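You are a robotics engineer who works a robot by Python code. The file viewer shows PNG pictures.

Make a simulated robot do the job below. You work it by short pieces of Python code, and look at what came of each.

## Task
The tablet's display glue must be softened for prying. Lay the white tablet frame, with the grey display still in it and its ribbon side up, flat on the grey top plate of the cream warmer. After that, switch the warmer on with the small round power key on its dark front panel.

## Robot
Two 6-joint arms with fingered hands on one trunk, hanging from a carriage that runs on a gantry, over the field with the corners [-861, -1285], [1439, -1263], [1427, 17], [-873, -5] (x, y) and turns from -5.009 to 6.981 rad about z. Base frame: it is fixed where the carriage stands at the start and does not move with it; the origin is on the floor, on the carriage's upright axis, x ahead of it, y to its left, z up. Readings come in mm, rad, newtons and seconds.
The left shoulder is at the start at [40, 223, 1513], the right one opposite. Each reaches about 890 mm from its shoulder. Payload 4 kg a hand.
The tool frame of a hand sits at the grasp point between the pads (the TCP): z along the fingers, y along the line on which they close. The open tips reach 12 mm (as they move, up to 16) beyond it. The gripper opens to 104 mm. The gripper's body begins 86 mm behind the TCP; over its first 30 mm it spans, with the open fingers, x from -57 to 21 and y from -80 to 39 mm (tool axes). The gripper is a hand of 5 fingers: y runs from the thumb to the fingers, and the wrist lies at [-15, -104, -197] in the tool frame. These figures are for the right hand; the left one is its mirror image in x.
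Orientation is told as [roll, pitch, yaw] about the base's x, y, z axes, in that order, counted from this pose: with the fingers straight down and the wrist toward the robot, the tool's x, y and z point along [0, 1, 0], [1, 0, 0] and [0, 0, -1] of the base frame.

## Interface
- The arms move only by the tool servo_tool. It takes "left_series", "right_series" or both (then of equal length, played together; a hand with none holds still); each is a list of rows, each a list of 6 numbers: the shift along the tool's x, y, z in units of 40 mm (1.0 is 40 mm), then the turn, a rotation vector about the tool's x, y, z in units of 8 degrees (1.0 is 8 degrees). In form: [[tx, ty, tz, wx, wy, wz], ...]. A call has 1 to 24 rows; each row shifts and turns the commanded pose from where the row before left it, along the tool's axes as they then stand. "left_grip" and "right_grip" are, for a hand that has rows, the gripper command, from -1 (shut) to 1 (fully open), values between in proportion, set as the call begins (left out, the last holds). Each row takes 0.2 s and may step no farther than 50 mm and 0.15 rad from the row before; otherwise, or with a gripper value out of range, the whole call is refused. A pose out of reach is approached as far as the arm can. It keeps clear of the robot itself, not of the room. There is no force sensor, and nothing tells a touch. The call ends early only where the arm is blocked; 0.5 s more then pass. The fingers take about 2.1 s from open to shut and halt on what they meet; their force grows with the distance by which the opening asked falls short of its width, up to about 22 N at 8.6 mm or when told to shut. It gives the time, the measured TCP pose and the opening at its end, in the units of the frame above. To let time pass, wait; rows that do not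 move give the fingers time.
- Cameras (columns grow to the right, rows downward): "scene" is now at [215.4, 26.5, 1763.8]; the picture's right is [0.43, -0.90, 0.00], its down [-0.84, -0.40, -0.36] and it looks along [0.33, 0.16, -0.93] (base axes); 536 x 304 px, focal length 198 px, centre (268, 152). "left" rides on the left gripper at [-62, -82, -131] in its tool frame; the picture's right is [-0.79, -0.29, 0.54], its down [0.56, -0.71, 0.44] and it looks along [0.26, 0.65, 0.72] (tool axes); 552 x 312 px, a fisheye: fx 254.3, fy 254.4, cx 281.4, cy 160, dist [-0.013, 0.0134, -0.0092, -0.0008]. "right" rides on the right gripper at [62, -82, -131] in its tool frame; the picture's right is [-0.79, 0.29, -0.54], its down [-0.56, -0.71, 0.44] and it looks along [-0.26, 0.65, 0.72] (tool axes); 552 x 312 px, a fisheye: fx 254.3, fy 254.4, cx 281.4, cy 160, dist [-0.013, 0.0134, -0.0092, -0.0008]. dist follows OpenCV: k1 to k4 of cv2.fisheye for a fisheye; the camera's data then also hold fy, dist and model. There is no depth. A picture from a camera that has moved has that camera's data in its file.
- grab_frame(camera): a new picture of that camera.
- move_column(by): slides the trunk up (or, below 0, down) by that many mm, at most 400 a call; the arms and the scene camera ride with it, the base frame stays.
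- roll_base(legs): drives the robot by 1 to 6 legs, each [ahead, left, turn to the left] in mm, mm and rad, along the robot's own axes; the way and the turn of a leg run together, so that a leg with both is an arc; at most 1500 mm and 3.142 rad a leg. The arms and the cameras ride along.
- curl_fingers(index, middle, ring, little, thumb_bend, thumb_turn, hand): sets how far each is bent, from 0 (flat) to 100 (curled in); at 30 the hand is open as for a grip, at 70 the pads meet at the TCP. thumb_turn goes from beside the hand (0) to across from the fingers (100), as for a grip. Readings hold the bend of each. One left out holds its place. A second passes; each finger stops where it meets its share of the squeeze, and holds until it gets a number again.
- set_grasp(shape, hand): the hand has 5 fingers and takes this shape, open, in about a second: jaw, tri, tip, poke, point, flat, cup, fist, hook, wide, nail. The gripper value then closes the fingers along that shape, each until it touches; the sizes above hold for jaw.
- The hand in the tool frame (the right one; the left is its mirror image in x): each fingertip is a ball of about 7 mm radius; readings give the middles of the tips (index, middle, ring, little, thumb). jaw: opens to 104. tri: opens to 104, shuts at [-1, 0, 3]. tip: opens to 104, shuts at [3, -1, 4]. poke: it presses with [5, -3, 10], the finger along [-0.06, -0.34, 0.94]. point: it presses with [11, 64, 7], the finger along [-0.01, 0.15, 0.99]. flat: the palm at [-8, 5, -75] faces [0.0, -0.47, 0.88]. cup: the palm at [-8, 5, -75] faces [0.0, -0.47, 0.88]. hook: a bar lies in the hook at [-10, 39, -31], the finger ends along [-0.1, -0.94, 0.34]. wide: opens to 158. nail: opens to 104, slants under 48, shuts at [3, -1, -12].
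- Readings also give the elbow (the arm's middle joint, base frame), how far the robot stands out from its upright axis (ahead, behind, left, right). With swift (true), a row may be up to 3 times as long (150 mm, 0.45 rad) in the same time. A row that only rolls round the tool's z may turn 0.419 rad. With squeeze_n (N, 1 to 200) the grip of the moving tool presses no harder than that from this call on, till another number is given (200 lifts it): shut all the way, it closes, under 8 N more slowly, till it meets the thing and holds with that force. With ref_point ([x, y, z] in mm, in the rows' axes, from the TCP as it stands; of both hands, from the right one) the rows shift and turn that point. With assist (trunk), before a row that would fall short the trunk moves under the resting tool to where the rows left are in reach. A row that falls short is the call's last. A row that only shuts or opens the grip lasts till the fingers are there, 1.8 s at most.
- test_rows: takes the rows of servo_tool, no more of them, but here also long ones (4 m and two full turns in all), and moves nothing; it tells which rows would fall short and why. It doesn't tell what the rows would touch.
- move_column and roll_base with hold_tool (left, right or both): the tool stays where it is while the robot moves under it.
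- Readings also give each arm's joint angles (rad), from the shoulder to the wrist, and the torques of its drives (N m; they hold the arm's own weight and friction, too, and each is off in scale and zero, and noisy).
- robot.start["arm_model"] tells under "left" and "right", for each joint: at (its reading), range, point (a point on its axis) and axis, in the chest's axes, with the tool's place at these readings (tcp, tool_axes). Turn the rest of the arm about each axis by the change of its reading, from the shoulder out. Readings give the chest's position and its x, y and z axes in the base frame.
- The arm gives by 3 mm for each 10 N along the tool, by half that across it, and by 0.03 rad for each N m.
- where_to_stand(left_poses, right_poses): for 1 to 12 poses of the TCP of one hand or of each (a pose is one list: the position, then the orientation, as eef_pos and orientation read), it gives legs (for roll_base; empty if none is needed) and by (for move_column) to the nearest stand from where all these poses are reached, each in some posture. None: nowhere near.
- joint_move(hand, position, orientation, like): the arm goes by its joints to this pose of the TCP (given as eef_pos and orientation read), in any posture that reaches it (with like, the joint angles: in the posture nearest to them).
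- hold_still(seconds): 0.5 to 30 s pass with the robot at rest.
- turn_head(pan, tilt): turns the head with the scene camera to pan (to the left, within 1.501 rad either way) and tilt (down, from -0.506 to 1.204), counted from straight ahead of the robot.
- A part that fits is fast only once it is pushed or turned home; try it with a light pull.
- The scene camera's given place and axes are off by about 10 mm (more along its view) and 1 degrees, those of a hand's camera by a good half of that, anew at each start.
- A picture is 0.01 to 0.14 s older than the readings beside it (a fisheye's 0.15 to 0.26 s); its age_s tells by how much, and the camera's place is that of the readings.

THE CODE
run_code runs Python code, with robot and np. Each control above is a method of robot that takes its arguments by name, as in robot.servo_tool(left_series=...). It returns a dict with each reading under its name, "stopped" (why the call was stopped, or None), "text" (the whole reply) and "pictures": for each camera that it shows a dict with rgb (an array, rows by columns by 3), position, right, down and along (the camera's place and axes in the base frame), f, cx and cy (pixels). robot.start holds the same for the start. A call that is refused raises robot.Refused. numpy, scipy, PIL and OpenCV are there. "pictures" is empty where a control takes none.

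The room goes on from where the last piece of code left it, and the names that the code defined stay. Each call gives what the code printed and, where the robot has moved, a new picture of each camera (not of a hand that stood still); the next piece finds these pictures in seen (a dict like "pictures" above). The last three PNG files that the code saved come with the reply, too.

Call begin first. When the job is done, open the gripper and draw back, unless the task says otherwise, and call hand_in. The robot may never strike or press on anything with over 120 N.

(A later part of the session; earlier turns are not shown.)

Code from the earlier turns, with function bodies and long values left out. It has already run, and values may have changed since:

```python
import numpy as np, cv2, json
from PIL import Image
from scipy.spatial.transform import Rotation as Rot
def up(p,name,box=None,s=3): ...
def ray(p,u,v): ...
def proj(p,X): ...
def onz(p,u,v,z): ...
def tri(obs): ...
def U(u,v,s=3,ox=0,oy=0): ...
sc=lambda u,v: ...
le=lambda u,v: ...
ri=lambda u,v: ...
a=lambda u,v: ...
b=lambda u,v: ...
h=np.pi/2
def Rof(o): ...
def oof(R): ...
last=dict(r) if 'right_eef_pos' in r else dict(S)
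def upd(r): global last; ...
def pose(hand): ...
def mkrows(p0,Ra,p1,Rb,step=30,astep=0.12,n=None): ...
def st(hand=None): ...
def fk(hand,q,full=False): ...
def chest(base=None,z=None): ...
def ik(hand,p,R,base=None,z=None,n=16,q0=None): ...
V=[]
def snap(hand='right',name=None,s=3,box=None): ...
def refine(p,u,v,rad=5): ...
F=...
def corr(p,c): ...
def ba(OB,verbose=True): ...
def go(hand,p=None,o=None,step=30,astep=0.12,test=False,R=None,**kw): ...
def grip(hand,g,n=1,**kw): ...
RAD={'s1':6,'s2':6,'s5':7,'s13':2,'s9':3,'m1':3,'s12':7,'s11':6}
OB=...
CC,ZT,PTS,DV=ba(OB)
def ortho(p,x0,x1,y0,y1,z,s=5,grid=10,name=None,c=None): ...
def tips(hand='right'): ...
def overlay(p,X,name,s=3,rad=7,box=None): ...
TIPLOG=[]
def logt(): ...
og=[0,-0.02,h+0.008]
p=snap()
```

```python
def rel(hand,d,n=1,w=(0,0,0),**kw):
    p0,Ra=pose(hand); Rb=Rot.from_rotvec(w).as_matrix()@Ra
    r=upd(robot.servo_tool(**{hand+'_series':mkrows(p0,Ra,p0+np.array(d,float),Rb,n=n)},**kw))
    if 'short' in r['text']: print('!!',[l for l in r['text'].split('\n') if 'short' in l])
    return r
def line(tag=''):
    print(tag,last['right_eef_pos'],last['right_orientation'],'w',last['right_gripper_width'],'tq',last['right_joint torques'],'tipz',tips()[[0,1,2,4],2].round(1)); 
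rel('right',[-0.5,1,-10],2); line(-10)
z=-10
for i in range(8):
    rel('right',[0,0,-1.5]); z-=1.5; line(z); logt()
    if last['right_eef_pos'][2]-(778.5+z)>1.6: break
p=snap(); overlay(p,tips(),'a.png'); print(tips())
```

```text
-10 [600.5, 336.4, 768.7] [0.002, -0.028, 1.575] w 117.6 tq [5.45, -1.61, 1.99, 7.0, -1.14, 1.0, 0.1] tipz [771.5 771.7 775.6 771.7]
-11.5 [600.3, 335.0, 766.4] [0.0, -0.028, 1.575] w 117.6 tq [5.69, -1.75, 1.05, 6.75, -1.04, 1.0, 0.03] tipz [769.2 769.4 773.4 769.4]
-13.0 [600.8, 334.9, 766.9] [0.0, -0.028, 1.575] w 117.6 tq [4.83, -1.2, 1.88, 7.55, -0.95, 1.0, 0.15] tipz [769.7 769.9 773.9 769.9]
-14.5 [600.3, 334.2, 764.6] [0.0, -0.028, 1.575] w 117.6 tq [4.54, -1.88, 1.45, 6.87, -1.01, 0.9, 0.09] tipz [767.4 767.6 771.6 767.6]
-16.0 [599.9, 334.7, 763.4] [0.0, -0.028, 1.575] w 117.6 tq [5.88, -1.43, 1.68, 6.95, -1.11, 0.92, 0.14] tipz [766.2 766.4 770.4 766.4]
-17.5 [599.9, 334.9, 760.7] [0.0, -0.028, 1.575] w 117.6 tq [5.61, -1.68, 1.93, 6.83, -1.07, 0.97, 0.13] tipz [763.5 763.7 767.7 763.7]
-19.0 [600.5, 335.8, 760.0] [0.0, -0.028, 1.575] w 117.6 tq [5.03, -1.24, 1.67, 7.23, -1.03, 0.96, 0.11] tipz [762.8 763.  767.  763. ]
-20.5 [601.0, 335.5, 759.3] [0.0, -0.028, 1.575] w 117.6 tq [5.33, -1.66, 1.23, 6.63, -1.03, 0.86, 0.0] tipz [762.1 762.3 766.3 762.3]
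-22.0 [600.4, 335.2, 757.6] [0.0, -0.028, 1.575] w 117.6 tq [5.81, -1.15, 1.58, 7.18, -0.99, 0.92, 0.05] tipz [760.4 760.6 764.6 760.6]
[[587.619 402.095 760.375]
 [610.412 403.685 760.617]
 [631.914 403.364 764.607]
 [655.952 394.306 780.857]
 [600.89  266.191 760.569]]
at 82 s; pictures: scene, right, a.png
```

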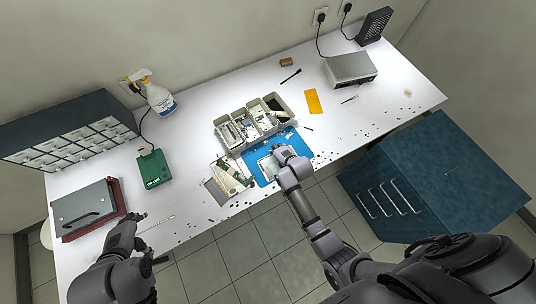

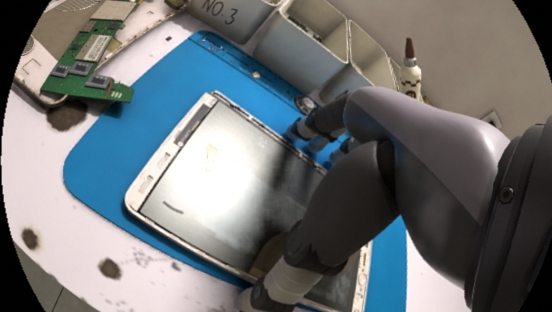

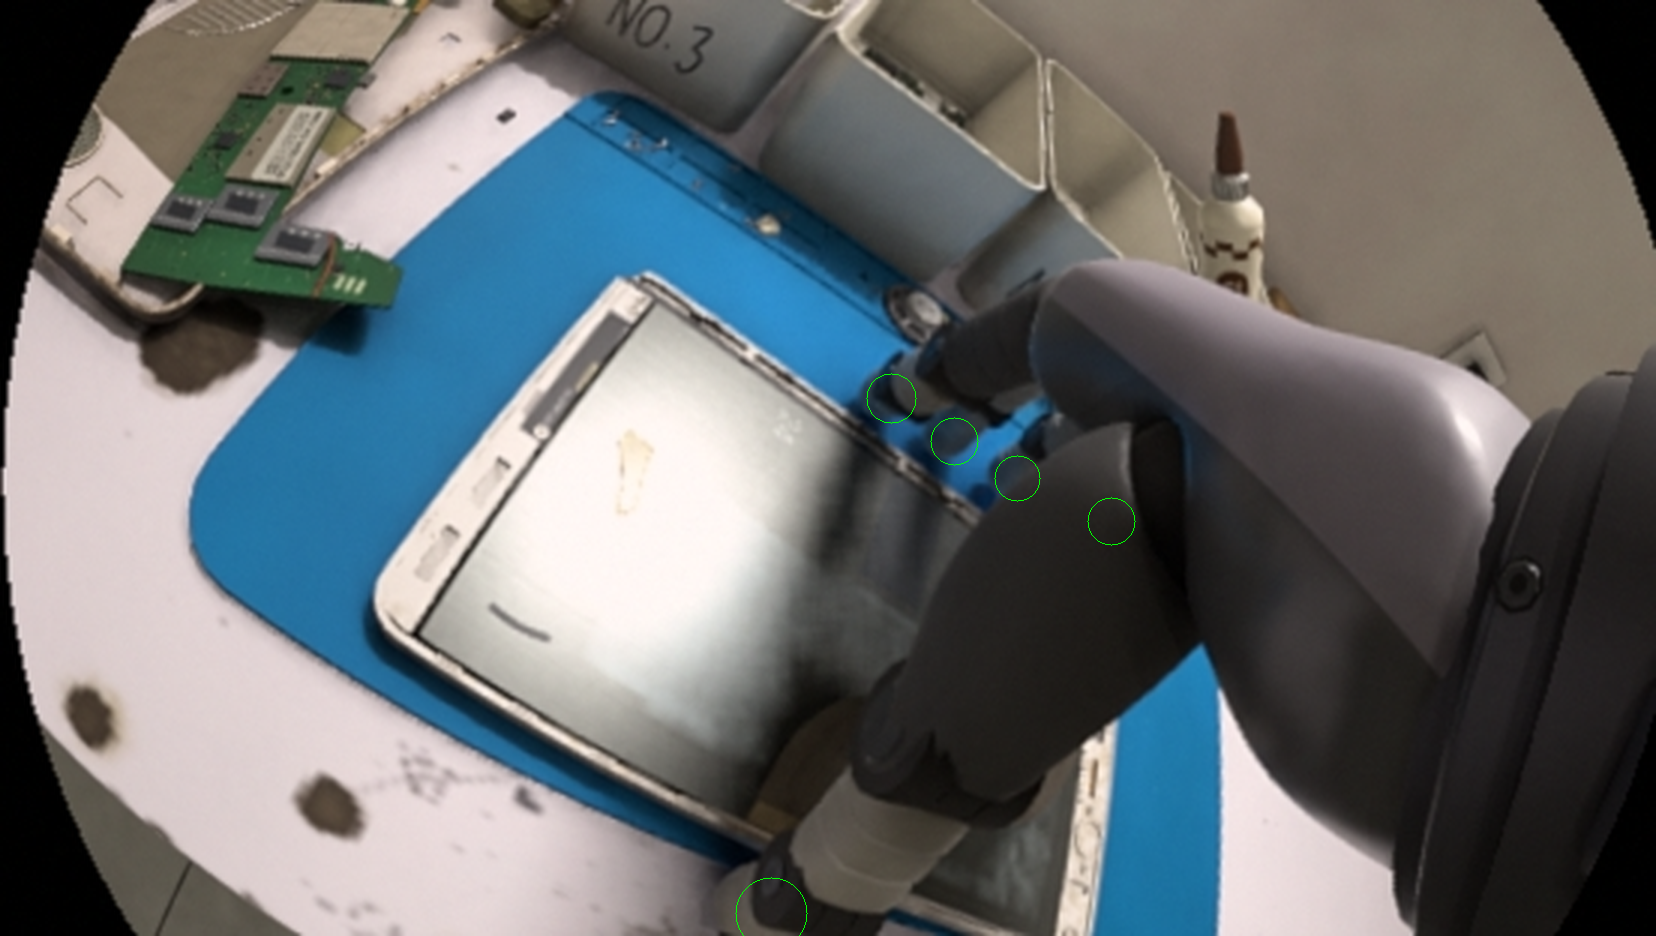

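```python
for i in range(5):
    rel('right',[0,0,-1.0]); z-=1.0; line(z); print('   ',last['right_fingertips'])
    tq=last['right_joint torques']
    if tq[3]<5.6 or last['right_eef_pos'][2]-(778.9+z)>2: break
p=snap(); line(); up(p,'a.png',(200,90,380,312),6)
```

```text
-23.0 [600.8, 335.0, 756.6] [0.0, -0.028, 1.575] w 117.6 tq [4.81, -1.5, 1.71, 7.42, -0.94, 0.93, 0.01] tipz [759.4 759.6 763.6 759.6]
    [[12.5, 67.0, -0.9], [-10.3, 68.5, -1.1], [-31.8, 68.2, -5.1], [-55.8, 59.5, -21.6], [-0.2, -68.9, -4.9]]
-24.0 [600.9, 335.3, 756.4] [0.0, -0.029, 1.575] w 117.7 tq [4.65, -1.47, 1.83, 6.39, -1.13, 0.81, 0.1] tipz [759.2 761.2 763.5 759.3]
    [[12.5, 67.0, -0.9], [-9.9, 68.6, -2.8], [-31.8, 68.2, -5.1], [-55.8, 59.5, -21.6], [-0.2, -68.9, -4.9]]
-25.0 [601.1, 336.8, 755.5] [0.002, -0.032, 1.578] w 120.2 tq [3.2, -1.57, 1.94, 5.56, -0.98, 0.55, 0.15] tipz [759.5 760.5 762.7 758.2]
    [[11.8, 69.1, -1.8], [-9.9, 68.6, -2.8], [-31.8, 68.2, -5.1], [-55.8, 59.5, -21.6], [-0.2, -68.9, -4.9]]
 [601.1, 336.8, 755.5] [0.002, -0.032, 1.578] w 120.2 tq [3.2, -1.57, 1.94, 5.56, -0.98, 0.55, 0.15] tipz [759.5 760.5 762.7 758.2]
at 84 s; pictures: scene, right, a.png
```

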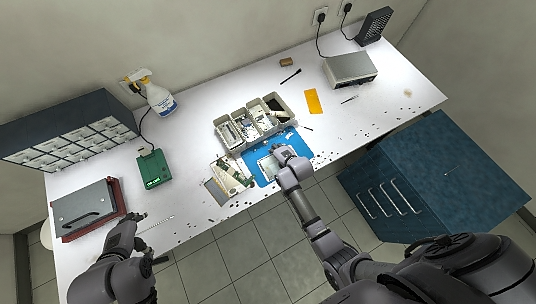

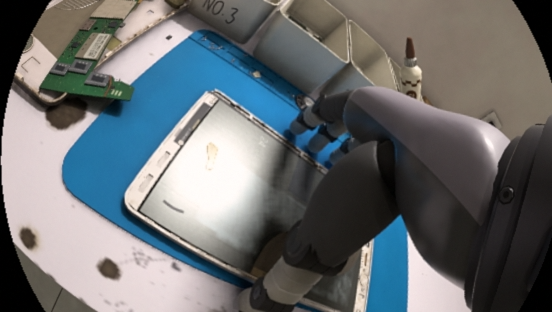

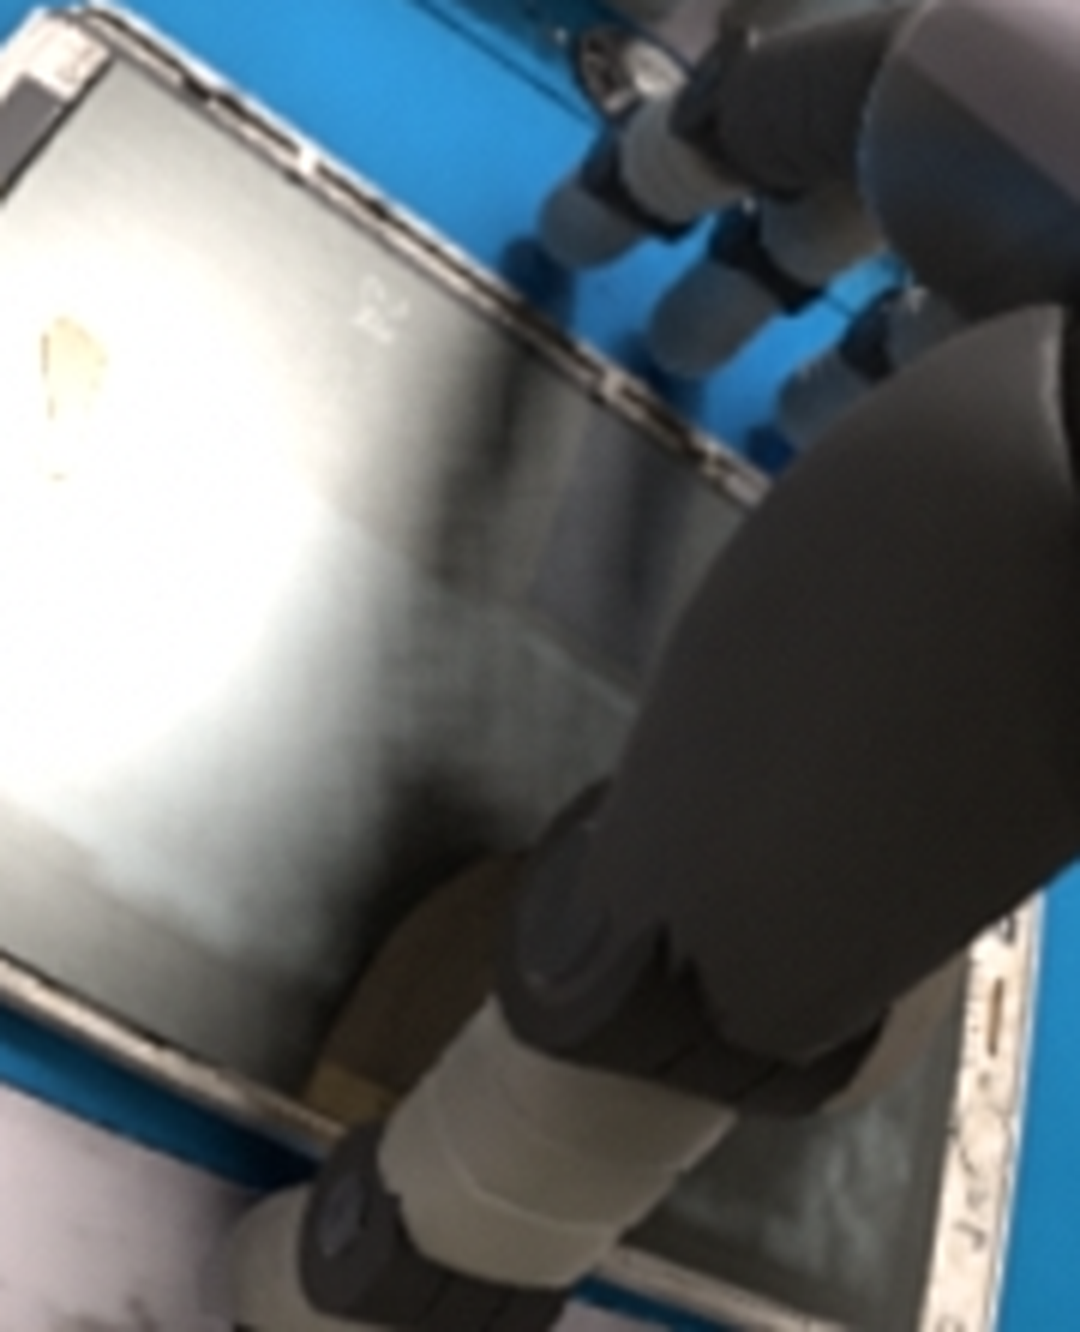

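```python
rel('right',[0,-0.8,4.0],squeeze_n=10); z+=4; line(z); print(last['right_fingertips'],last['right_bend'])
r=upd(robot.curl_fingers(index=42,middle=42,thumb_bend=45,hand='right')); line('closed'); print(last['right_fingertips'],last['right_bend'])
upd(robot.hold_still(seconds=1)); line(); print(last['right_fingertips'],last['right_bend']); print(tips())
p=snap(); up(p,'a.png',(200,90,380,312),6); ortho(p,480,730,240,440,757.5,5,name='b.png')
```

```text
-21.0 [599.9, 333.7, 757.6] [0.003, -0.029, 1.579] w 124.7 tq [5.2, -2.83, 1.41, 6.83, -1.08, 0.78, 0.03] tipz [761.2 761.  764.6 758.4]
[[11.6, 66.8, -1.6], [-9.5, 67.9, -1.5], [-31.8, 68.2, -5.1], [-55.8, 59.5, -21.6], [-0.1, -68.1, -2.8]] [25.0, 25.0, 24.0, 22.0, 4.0, 97.0]
closed [601.8, 336.4, 758.4] [0.002, -0.033, 1.576] w 107.0 tq [4.03, -1.78, 1.29, 5.3, -0.95, 0.25, 0.09] tipz [758.  759.3 765.7 757.5]
[[10.9, 56.2, 2.3], [-10.3, 58.5, 1.0], [-31.8, 68.2, -5.1], [-55.9, 61.9, -22.5], [1.3, -65.0, -1.2]] [34.0, 31.0, 24.0, 20.0, 17.0, 97.0]
 [601.8, 336.1, 758.4] [0.002, -0.035, 1.576] w 106.9 tq [4.17, -2.19, 1.51, 5.5, -0.88, 0.35, 0.06] tipz [758.1 759.4 765.8 757.3]
[[10.9, 56.2, 2.3], [-10.3, 58.5, 1.0], [-31.8, 68.2, -5.1], [-55.9, 61.9, -22.5], [1.3, -65.0, -1.2]] [34.0, 31.0, 24.0, 20.0, 18.0, 97.0]
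[[590.603 392.288 758.09 ]
 [611.793 394.653 759.427]
 [633.256 404.247 765.82 ]
 [657.426 397.469 782.941]
 [600.841 271.092 757.327]]
at 88 s; pictures: scene, right, a.png, b.png
```

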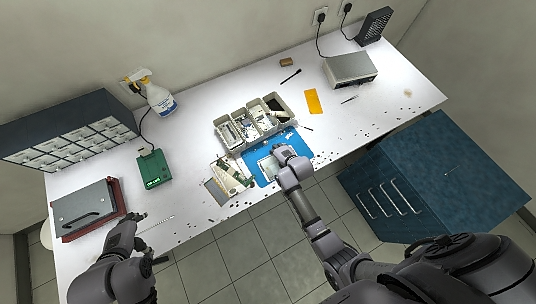

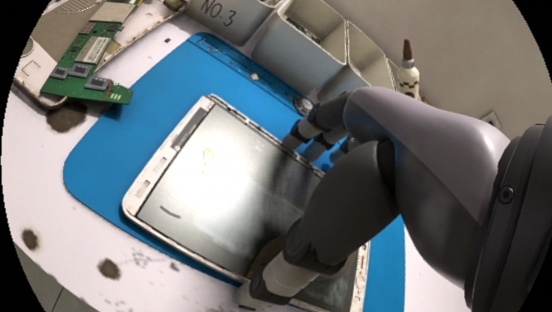

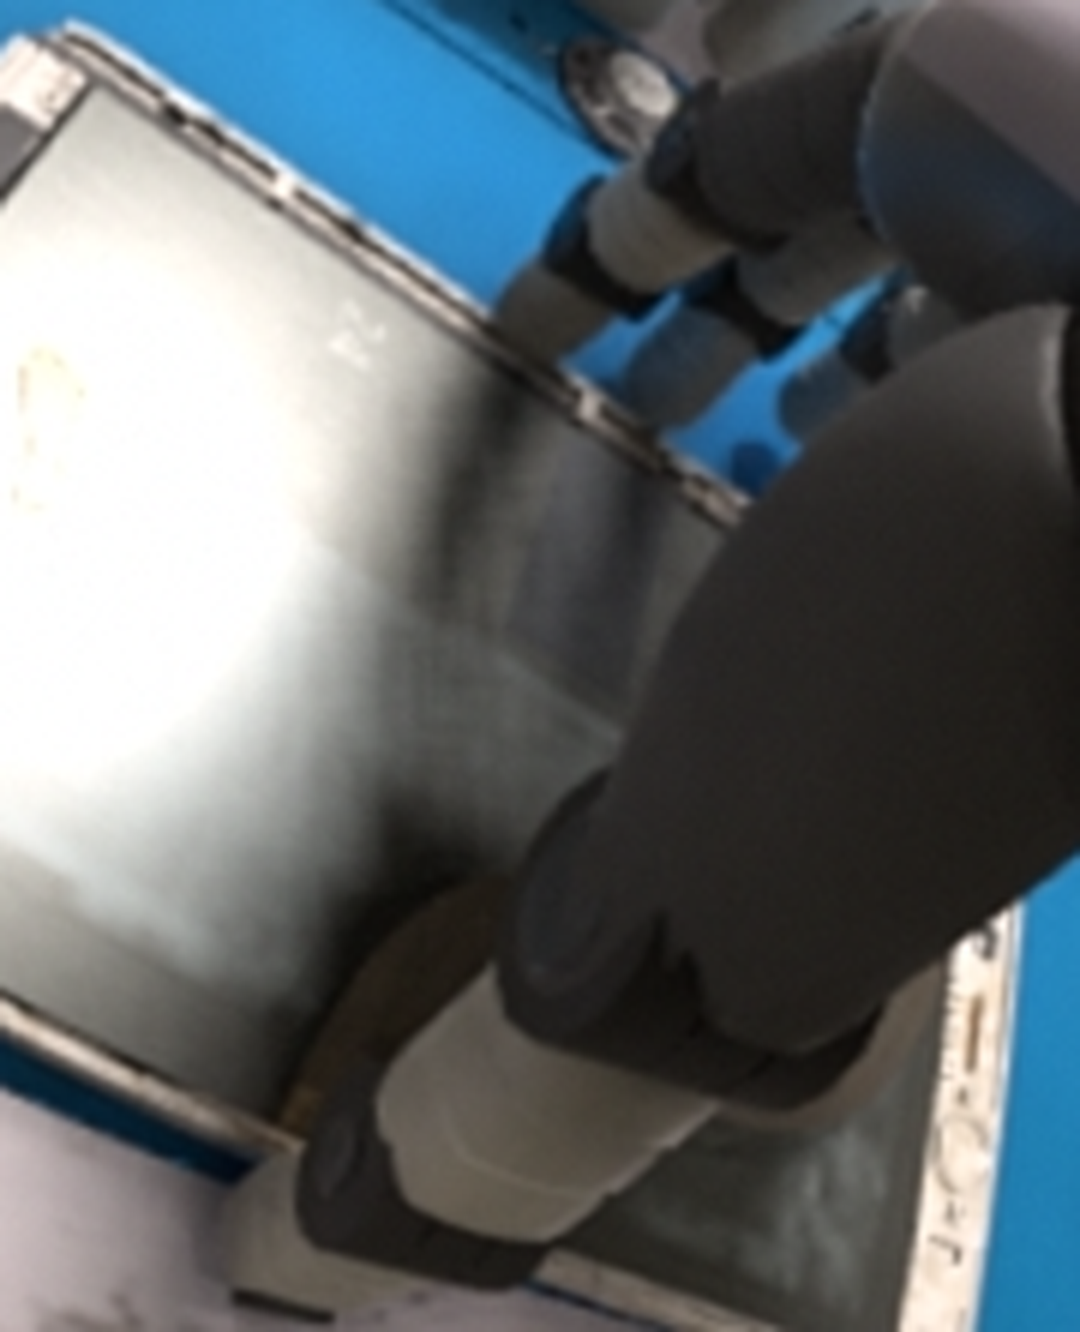

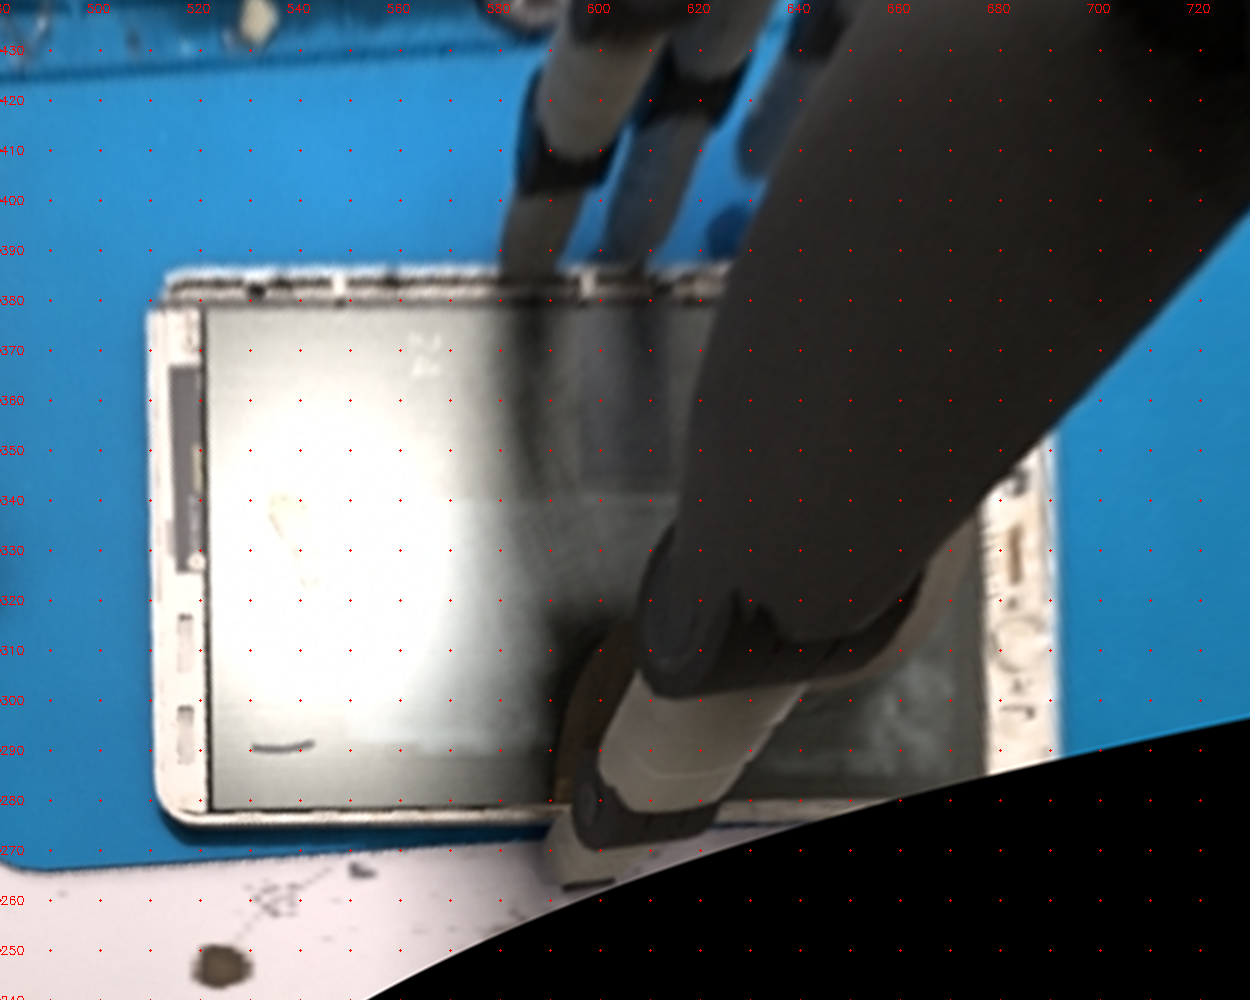

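```python
pG=V[-1]
rel('right',[0,0,8],8); line('lift'); print(last['right_fingertips'],last['right_bend'])
p=snap(); up(p,'a.png',None,3)
upd(robot.hold_still(seconds=3)); line(); print(last['right_fingertips'],last['right_bend'])
p=snap(); up(p,'b.png',None,3)
```

```text
lift [600.8, 336.2, 765.8] [0.001, -0.029, 1.576] w 96.3 tq [4.75, -2.28, 1.44, 7.2, -1.0, 0.68, 0.1] tipz [763.4 766.6 772.8 764.2]
[[9.4, 49.8, 3.9], [-9.8, 57.6, 0.9], [-31.8, 68.2, -5.1], [-55.9, 61.9, -22.5], [1.2, -61.8, -0.2]] [38.0, 32.0, 24.0, 20.0, 37.0, 97.0]
 [600.8, 336.4, 766.1] [0.001, -0.029, 1.576] w 94.1 tq [3.94, -2.53, 1.95, 6.37, -0.94, 0.64, 0.01] tipz [763.4 766.9 773.1 764.3]
[[9.9, 48.7, 4.1], [-9.8, 57.6, 0.9], [-31.8, 68.2, -5.1], [-55.9, 61.9, -22.5], [1.3, -60.7, 0.0]] [39.0, 32.0, 24.0, 20.0, 36.0, 97.0]
at 96 s; pictures: scene, right, a.png, b.png
```

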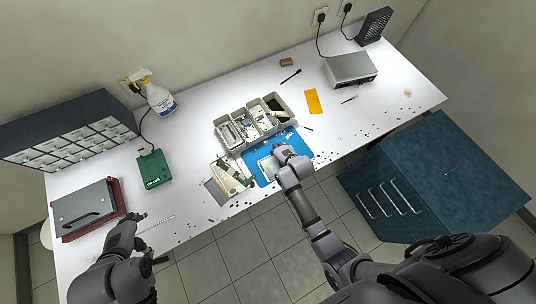

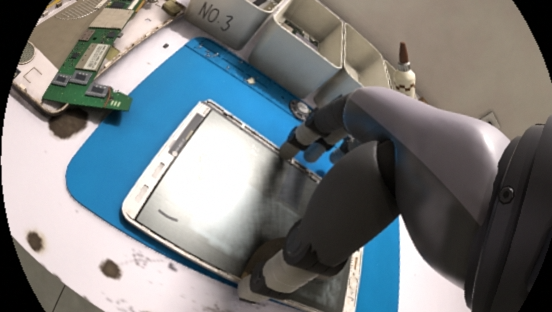

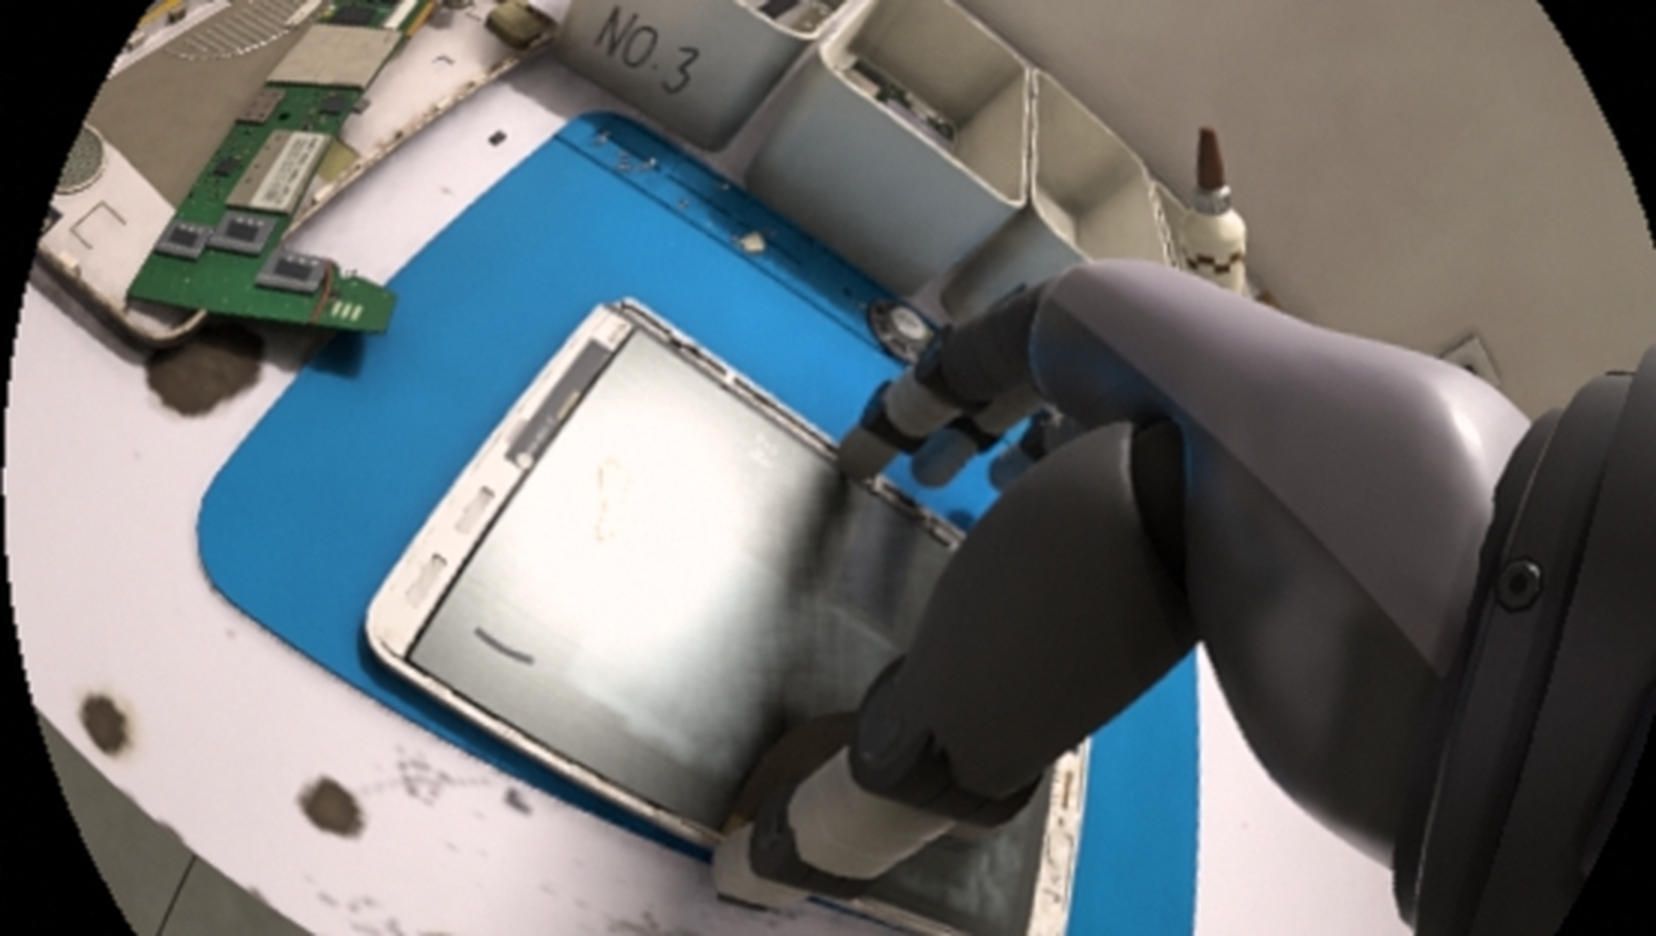

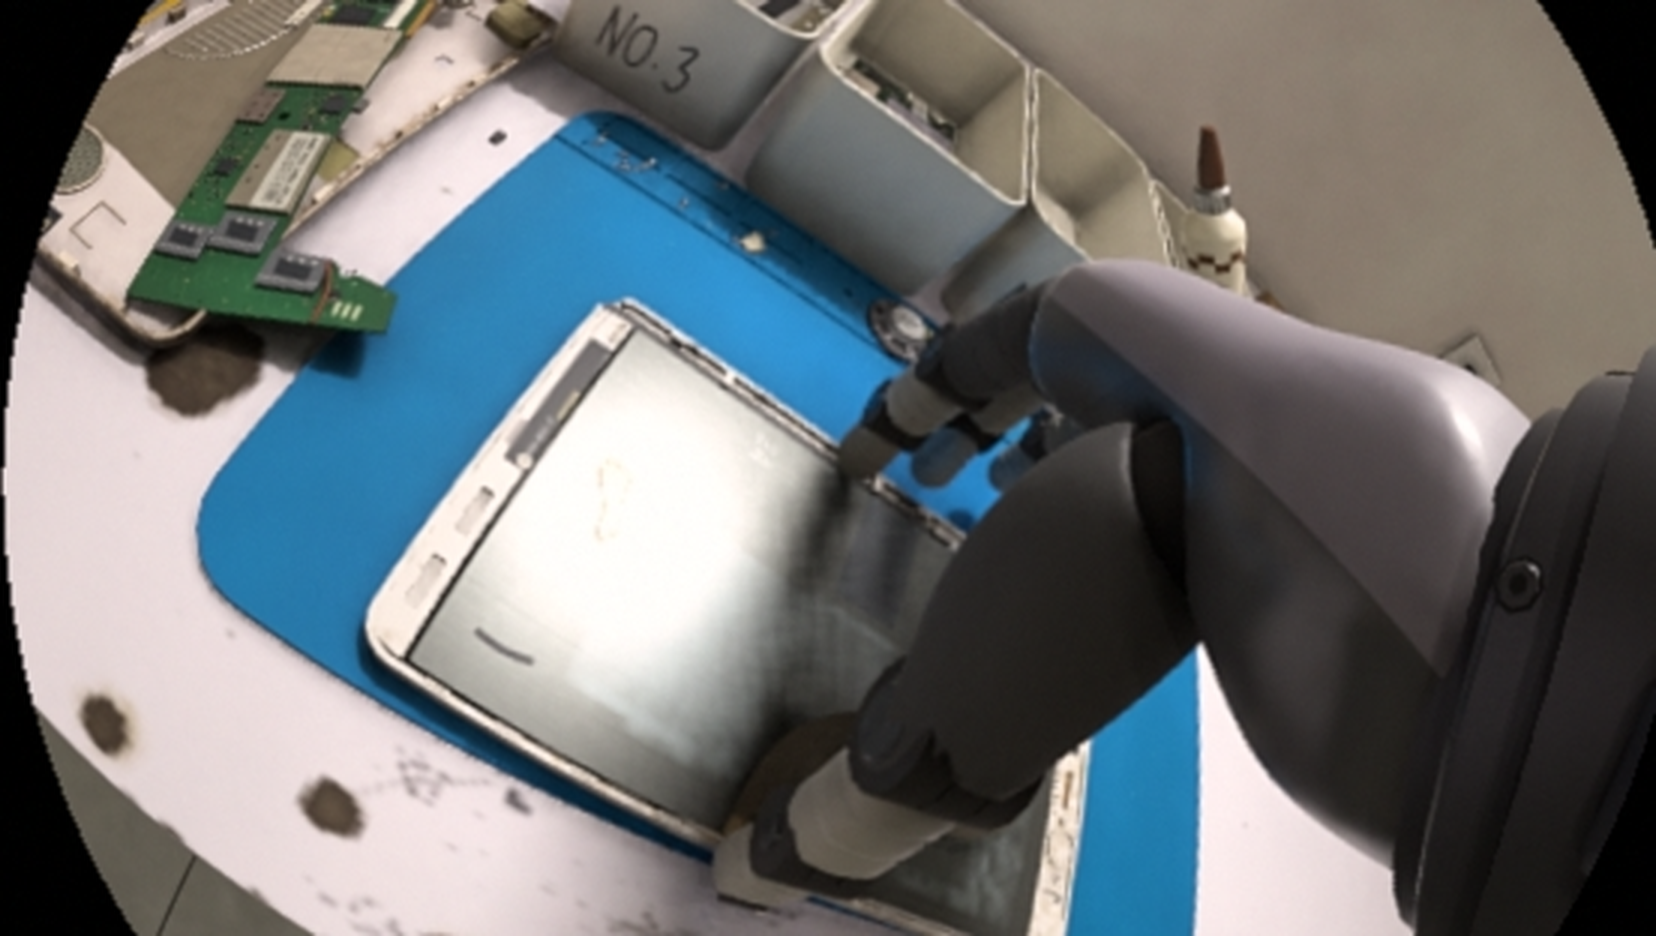

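```python
def ft(): print('   tips',last['right_fingertips'],last['right_bend']); 
rel('right',[0,0,8],2)
r=upd(robot.set_grasp(shape='wide',hand='right'))
grip('right',0.5,squeeze_n=200); line('open'); ft()
rel('right',[0,-2,0]); 
rel('right',[0,0,-14.5],5); line('down'); ft(); print(tips())
p=snap(); ortho(p,480,730,240,440,757.5,5,name='a.png')
```

```text
open [601.0, 334.5, 773.2] [0.001, -0.027, 1.575] w 119.5 tq [4.79, -1.87, 1.82, 6.68, -1.11, 0.81, 0.07] tipz [776.6 775.2 779.2 774.1]
   tips [[11.6, 66.1, -1.6], [-9.9, 67.0, -0.2], [-32.0, 66.3, -4.2], [-56.0, 61.3, -22.8], [0.4, -66.6, -2.7]] [26.0, 26.0, 25.0, 22.0, 4.0, 97.0]
down [601.3, 333.3, 759.4] [0.001, -0.027, 1.575] w 119.6 tq [5.43, -1.83, 1.72, 6.99, -1.03, 0.95, 0.13] tipz [762.8 760.8 765.4 760.3]
   tips [[11.6, 66.1, -1.6], [-9.7, 65.6, 0.4], [-32.0, 66.3, -4.2], [-56.0, 61.3, -22.8], [0.4, -66.6, -2.7]] [26.0, 26.0, 25.0, 22.0, 3.0, 97.0]
[[589.424 399.283 762.795]
 [610.724 398.927 760.761]
 [633.026 399.597 765.356]
 [657.067 394.199 783.791]
 [601.183 266.65  760.301]]
at 102 s; pictures: scene, right, a.png
```

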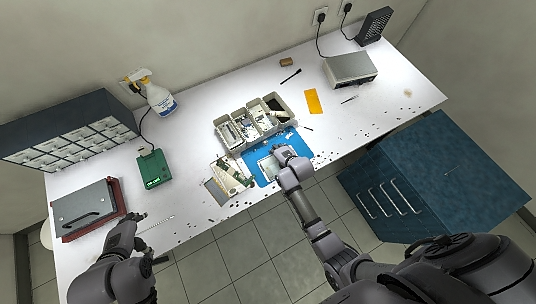

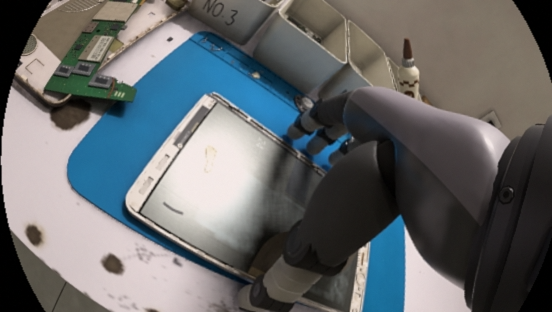

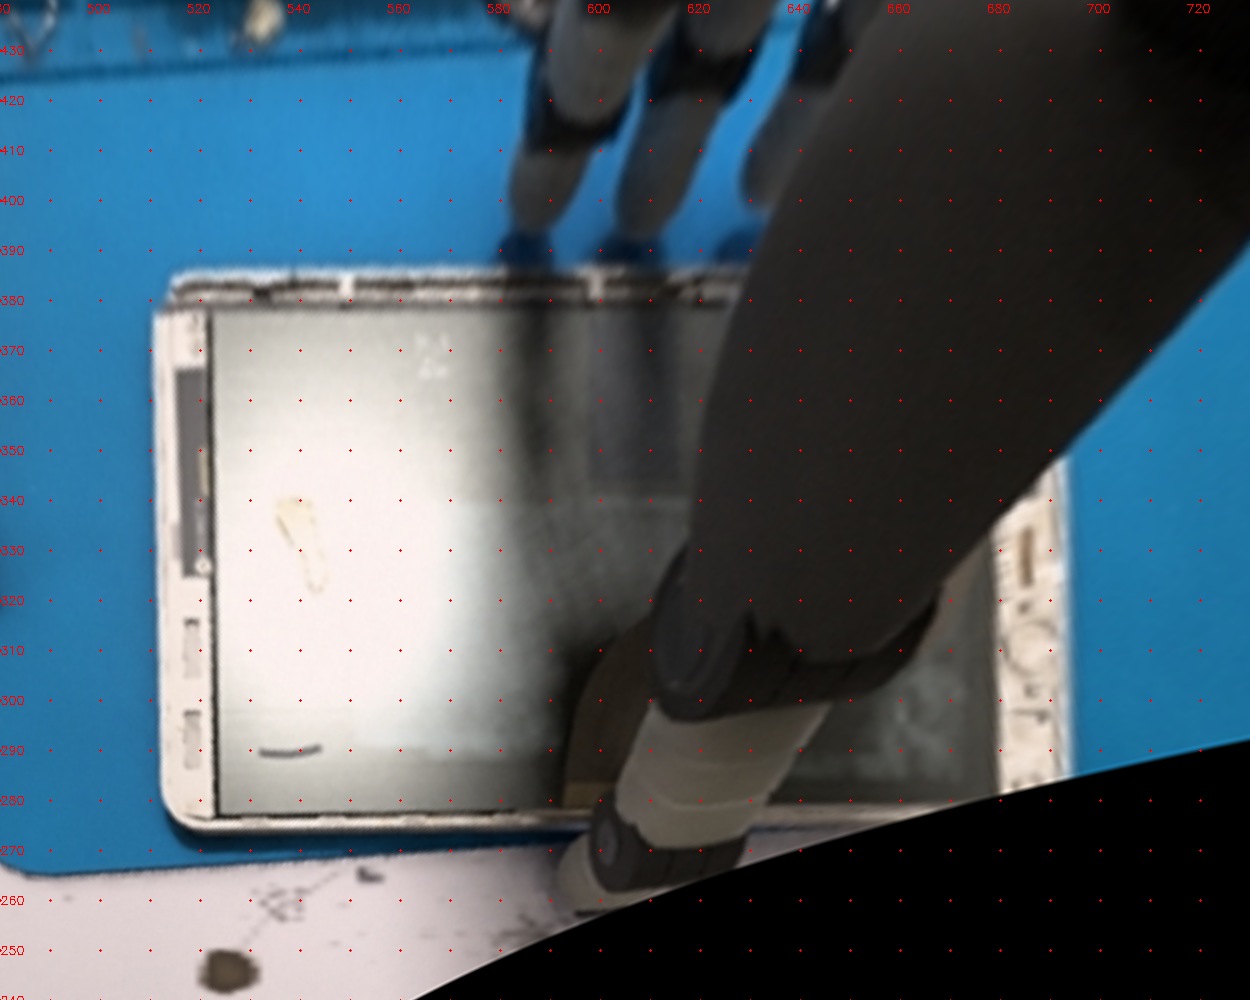

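```python
rel('right',[0,0,-1.2]); line('down'); ft()
rel('right',[0,-13,0],8); line('push'); ft(); print(tips())
p=snap(); ortho(p,480,730,240,440,757.5,5,name='a.png'); up(p,'b.png',(200,90,380,312),6)
```

```text
down [601.8, 332.2, 756.9] [0.001, -0.027, 1.575] w 119.6 tq [5.44, -1.56, 1.62, 6.3, -0.96, 0.94, 0.13] tipz [760.3 758.3 762.9 757.8]
   tips [[11.6, 66.1, -1.6], [-9.7, 65.6, 0.4], [-32.0, 66.3, -4.2], [-56.0, 61.3, -22.8], [0.4, -66.6, -2.7]] [26.0, 26.0, 25.0, 22.0, 3.0, 97.0]
push [600.4, 321.7, 758.0] [0.002, -0.032, 1.577] w 119.5 tq [2.57, -2.11, 1.83, 5.69, -1.02, 0.48, 0.09] tipz [761.7 761.2 764.3 758.6]
   tips [[11.6, 66.1, -1.6], [-9.3, 66.7, -1.1], [-32.0, 66.3, -4.2], [-56.0, 61.3, -22.8], [0.4, -66.6, -2.7]] [26.0, 26.0, 25.0, 22.0, 3.0, 97.0]
[[588.394 387.641 761.737]
 [609.289 388.388 761.215]
 [631.997 388.031 764.255]
 [656.069 382.589 782.638]
 [600.419 255.047 758.569]]
at 105 s; pictures: scene, right, a.png, b.png
```

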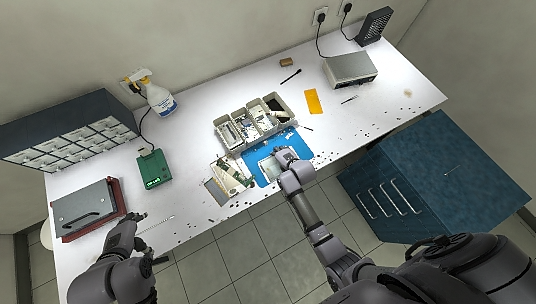

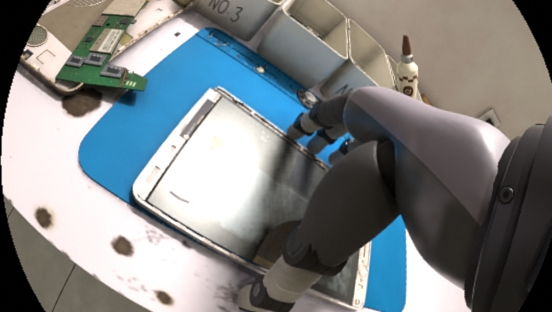

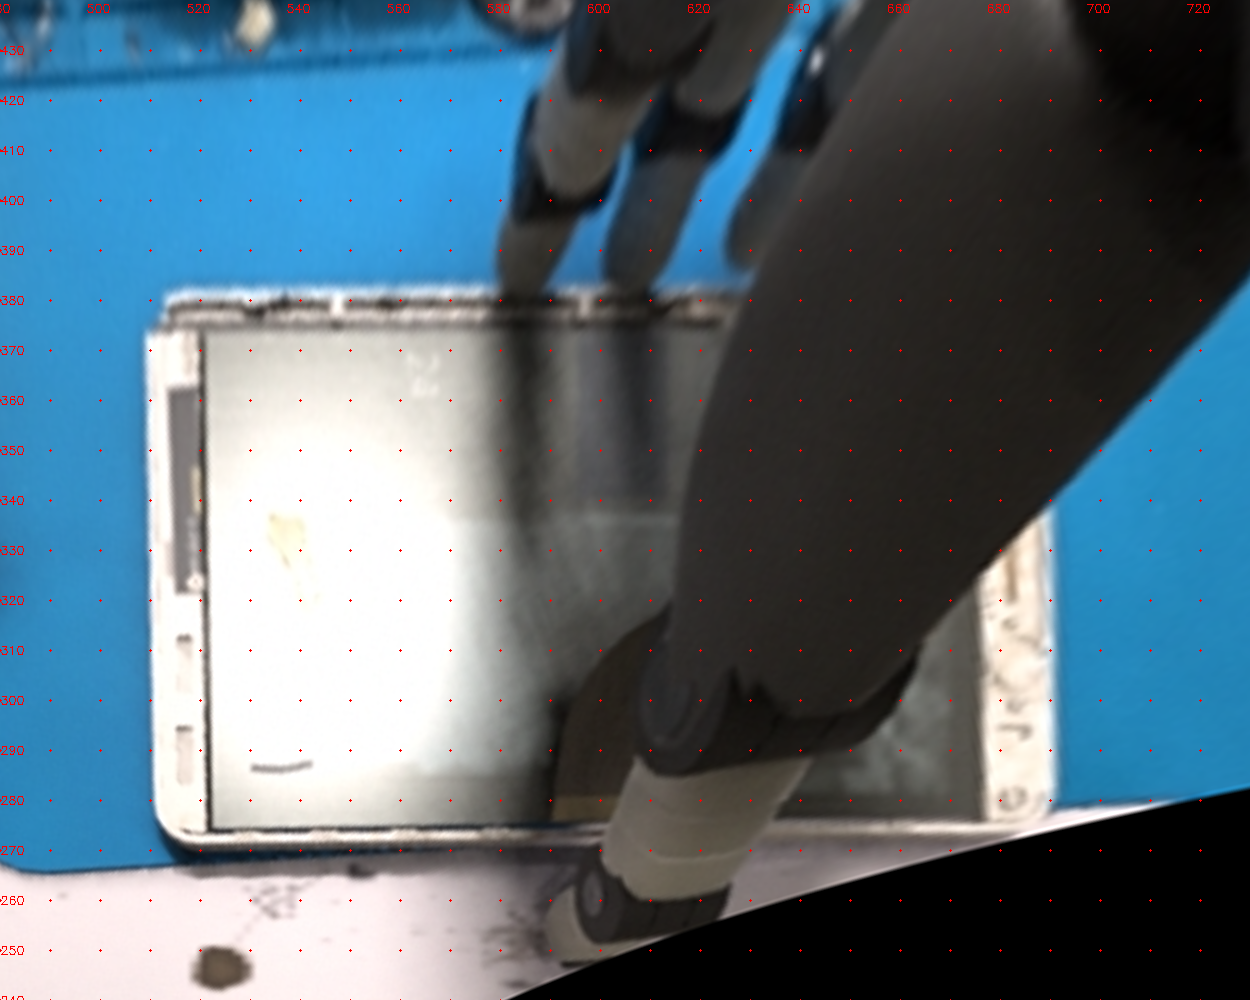

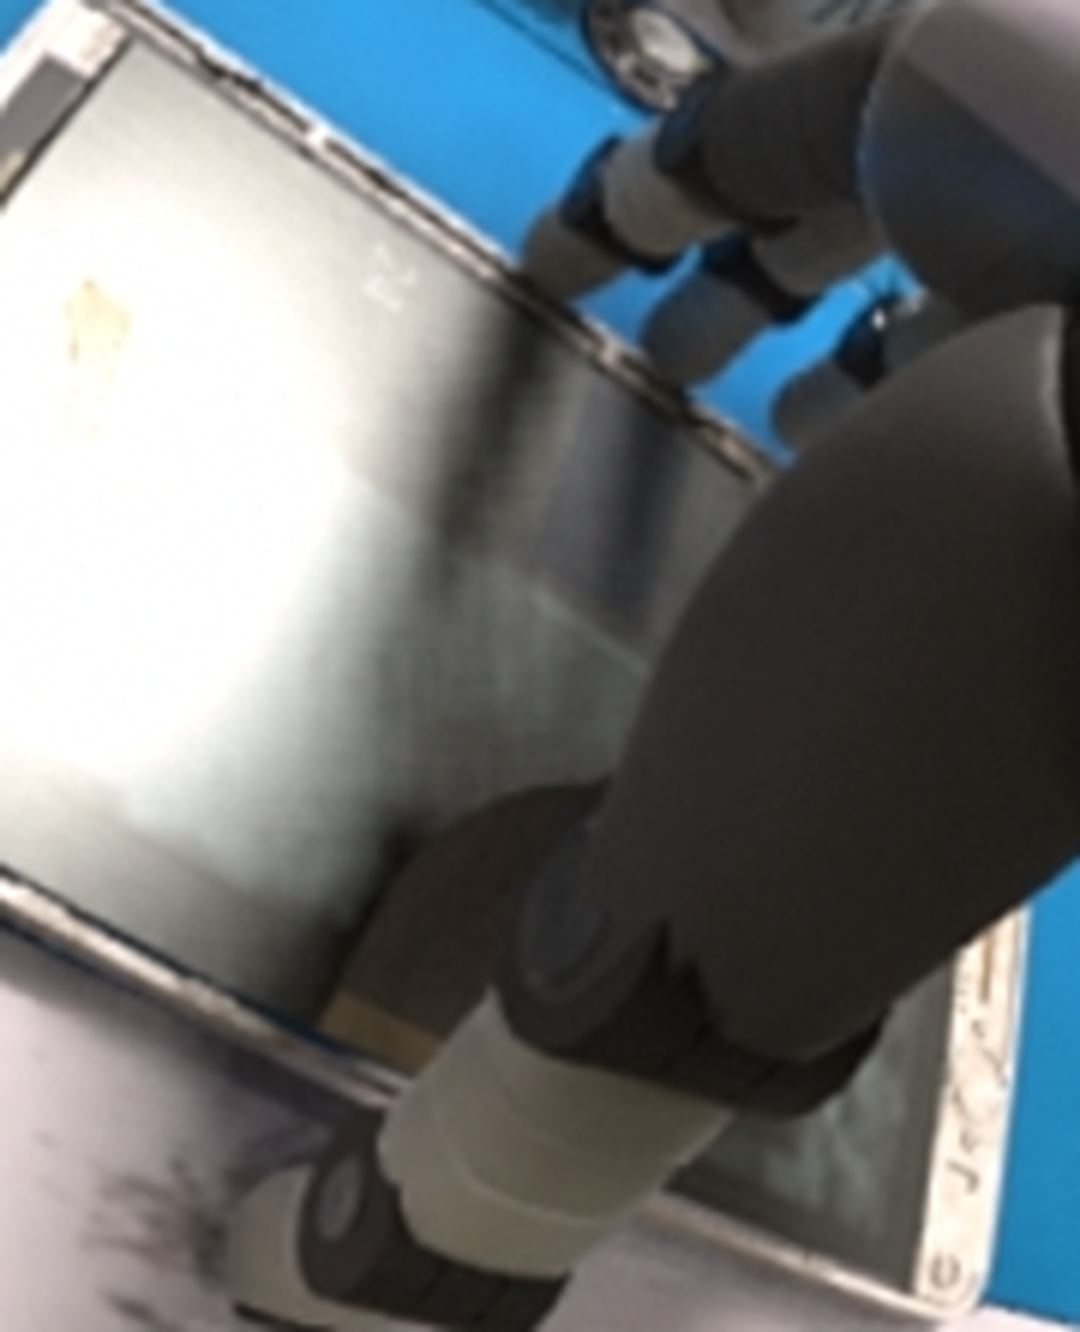

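```python
rel('right',[0,8,0.6],3); line('centre'); ft()
grip('right',0.27); upd(robot.hold_still(seconds=1)); line('closed'); ft(); print(tips())
p=snap(); ortho(p,480,730,240,440,757.5,5,name='a.png'); up(p,'b.png',(200,90,380,312),6)
```

```text
centre [599.9, 328.1, 758.9] [0.002, -0.029, 1.574] w 120.2 tq [5.15, -1.86, 1.42, 6.8, -1.04, 0.64, -0.01] tipz [761.5 760.8 765.  759.7]
   tips [[11.2, 65.1, -0.7], [-9.5, 66.1, 0.0], [-32.0, 66.3, -4.2], [-56.0, 61.3, -22.8], [0.4, -66.6, -2.7]] [28.0, 26.0, 25.0, 22.0, 3.0, 97.0]
closed [600.6, 329.8, 760.9] [0.0, -0.04, 1.577] w 109.7 tq [2.0, -2.87, 1.39, 5.01, -0.71, 0.16, 0.16] tipz [761.5 760.4 762.7 758.9]
   tips [[11.1, 59.5, 1.8], [-10.2, 61.2, 2.9], [-31.4, 53.6, 0.3], [-54.1, 51.6, -17.1], [0.5, -59.8, -0.4]] [30.0, 29.0, 34.0, 34.0, 38.0, 97.0]
[[589.131 389.254 761.481]
 [610.42  391.129 760.45 ]
 [631.667 383.563 762.744]
 [654.383 381.01  780.05 ]
 [600.471 270.03  758.908]]
at 109 s; pictures: scene, right, a.png, b.png
```

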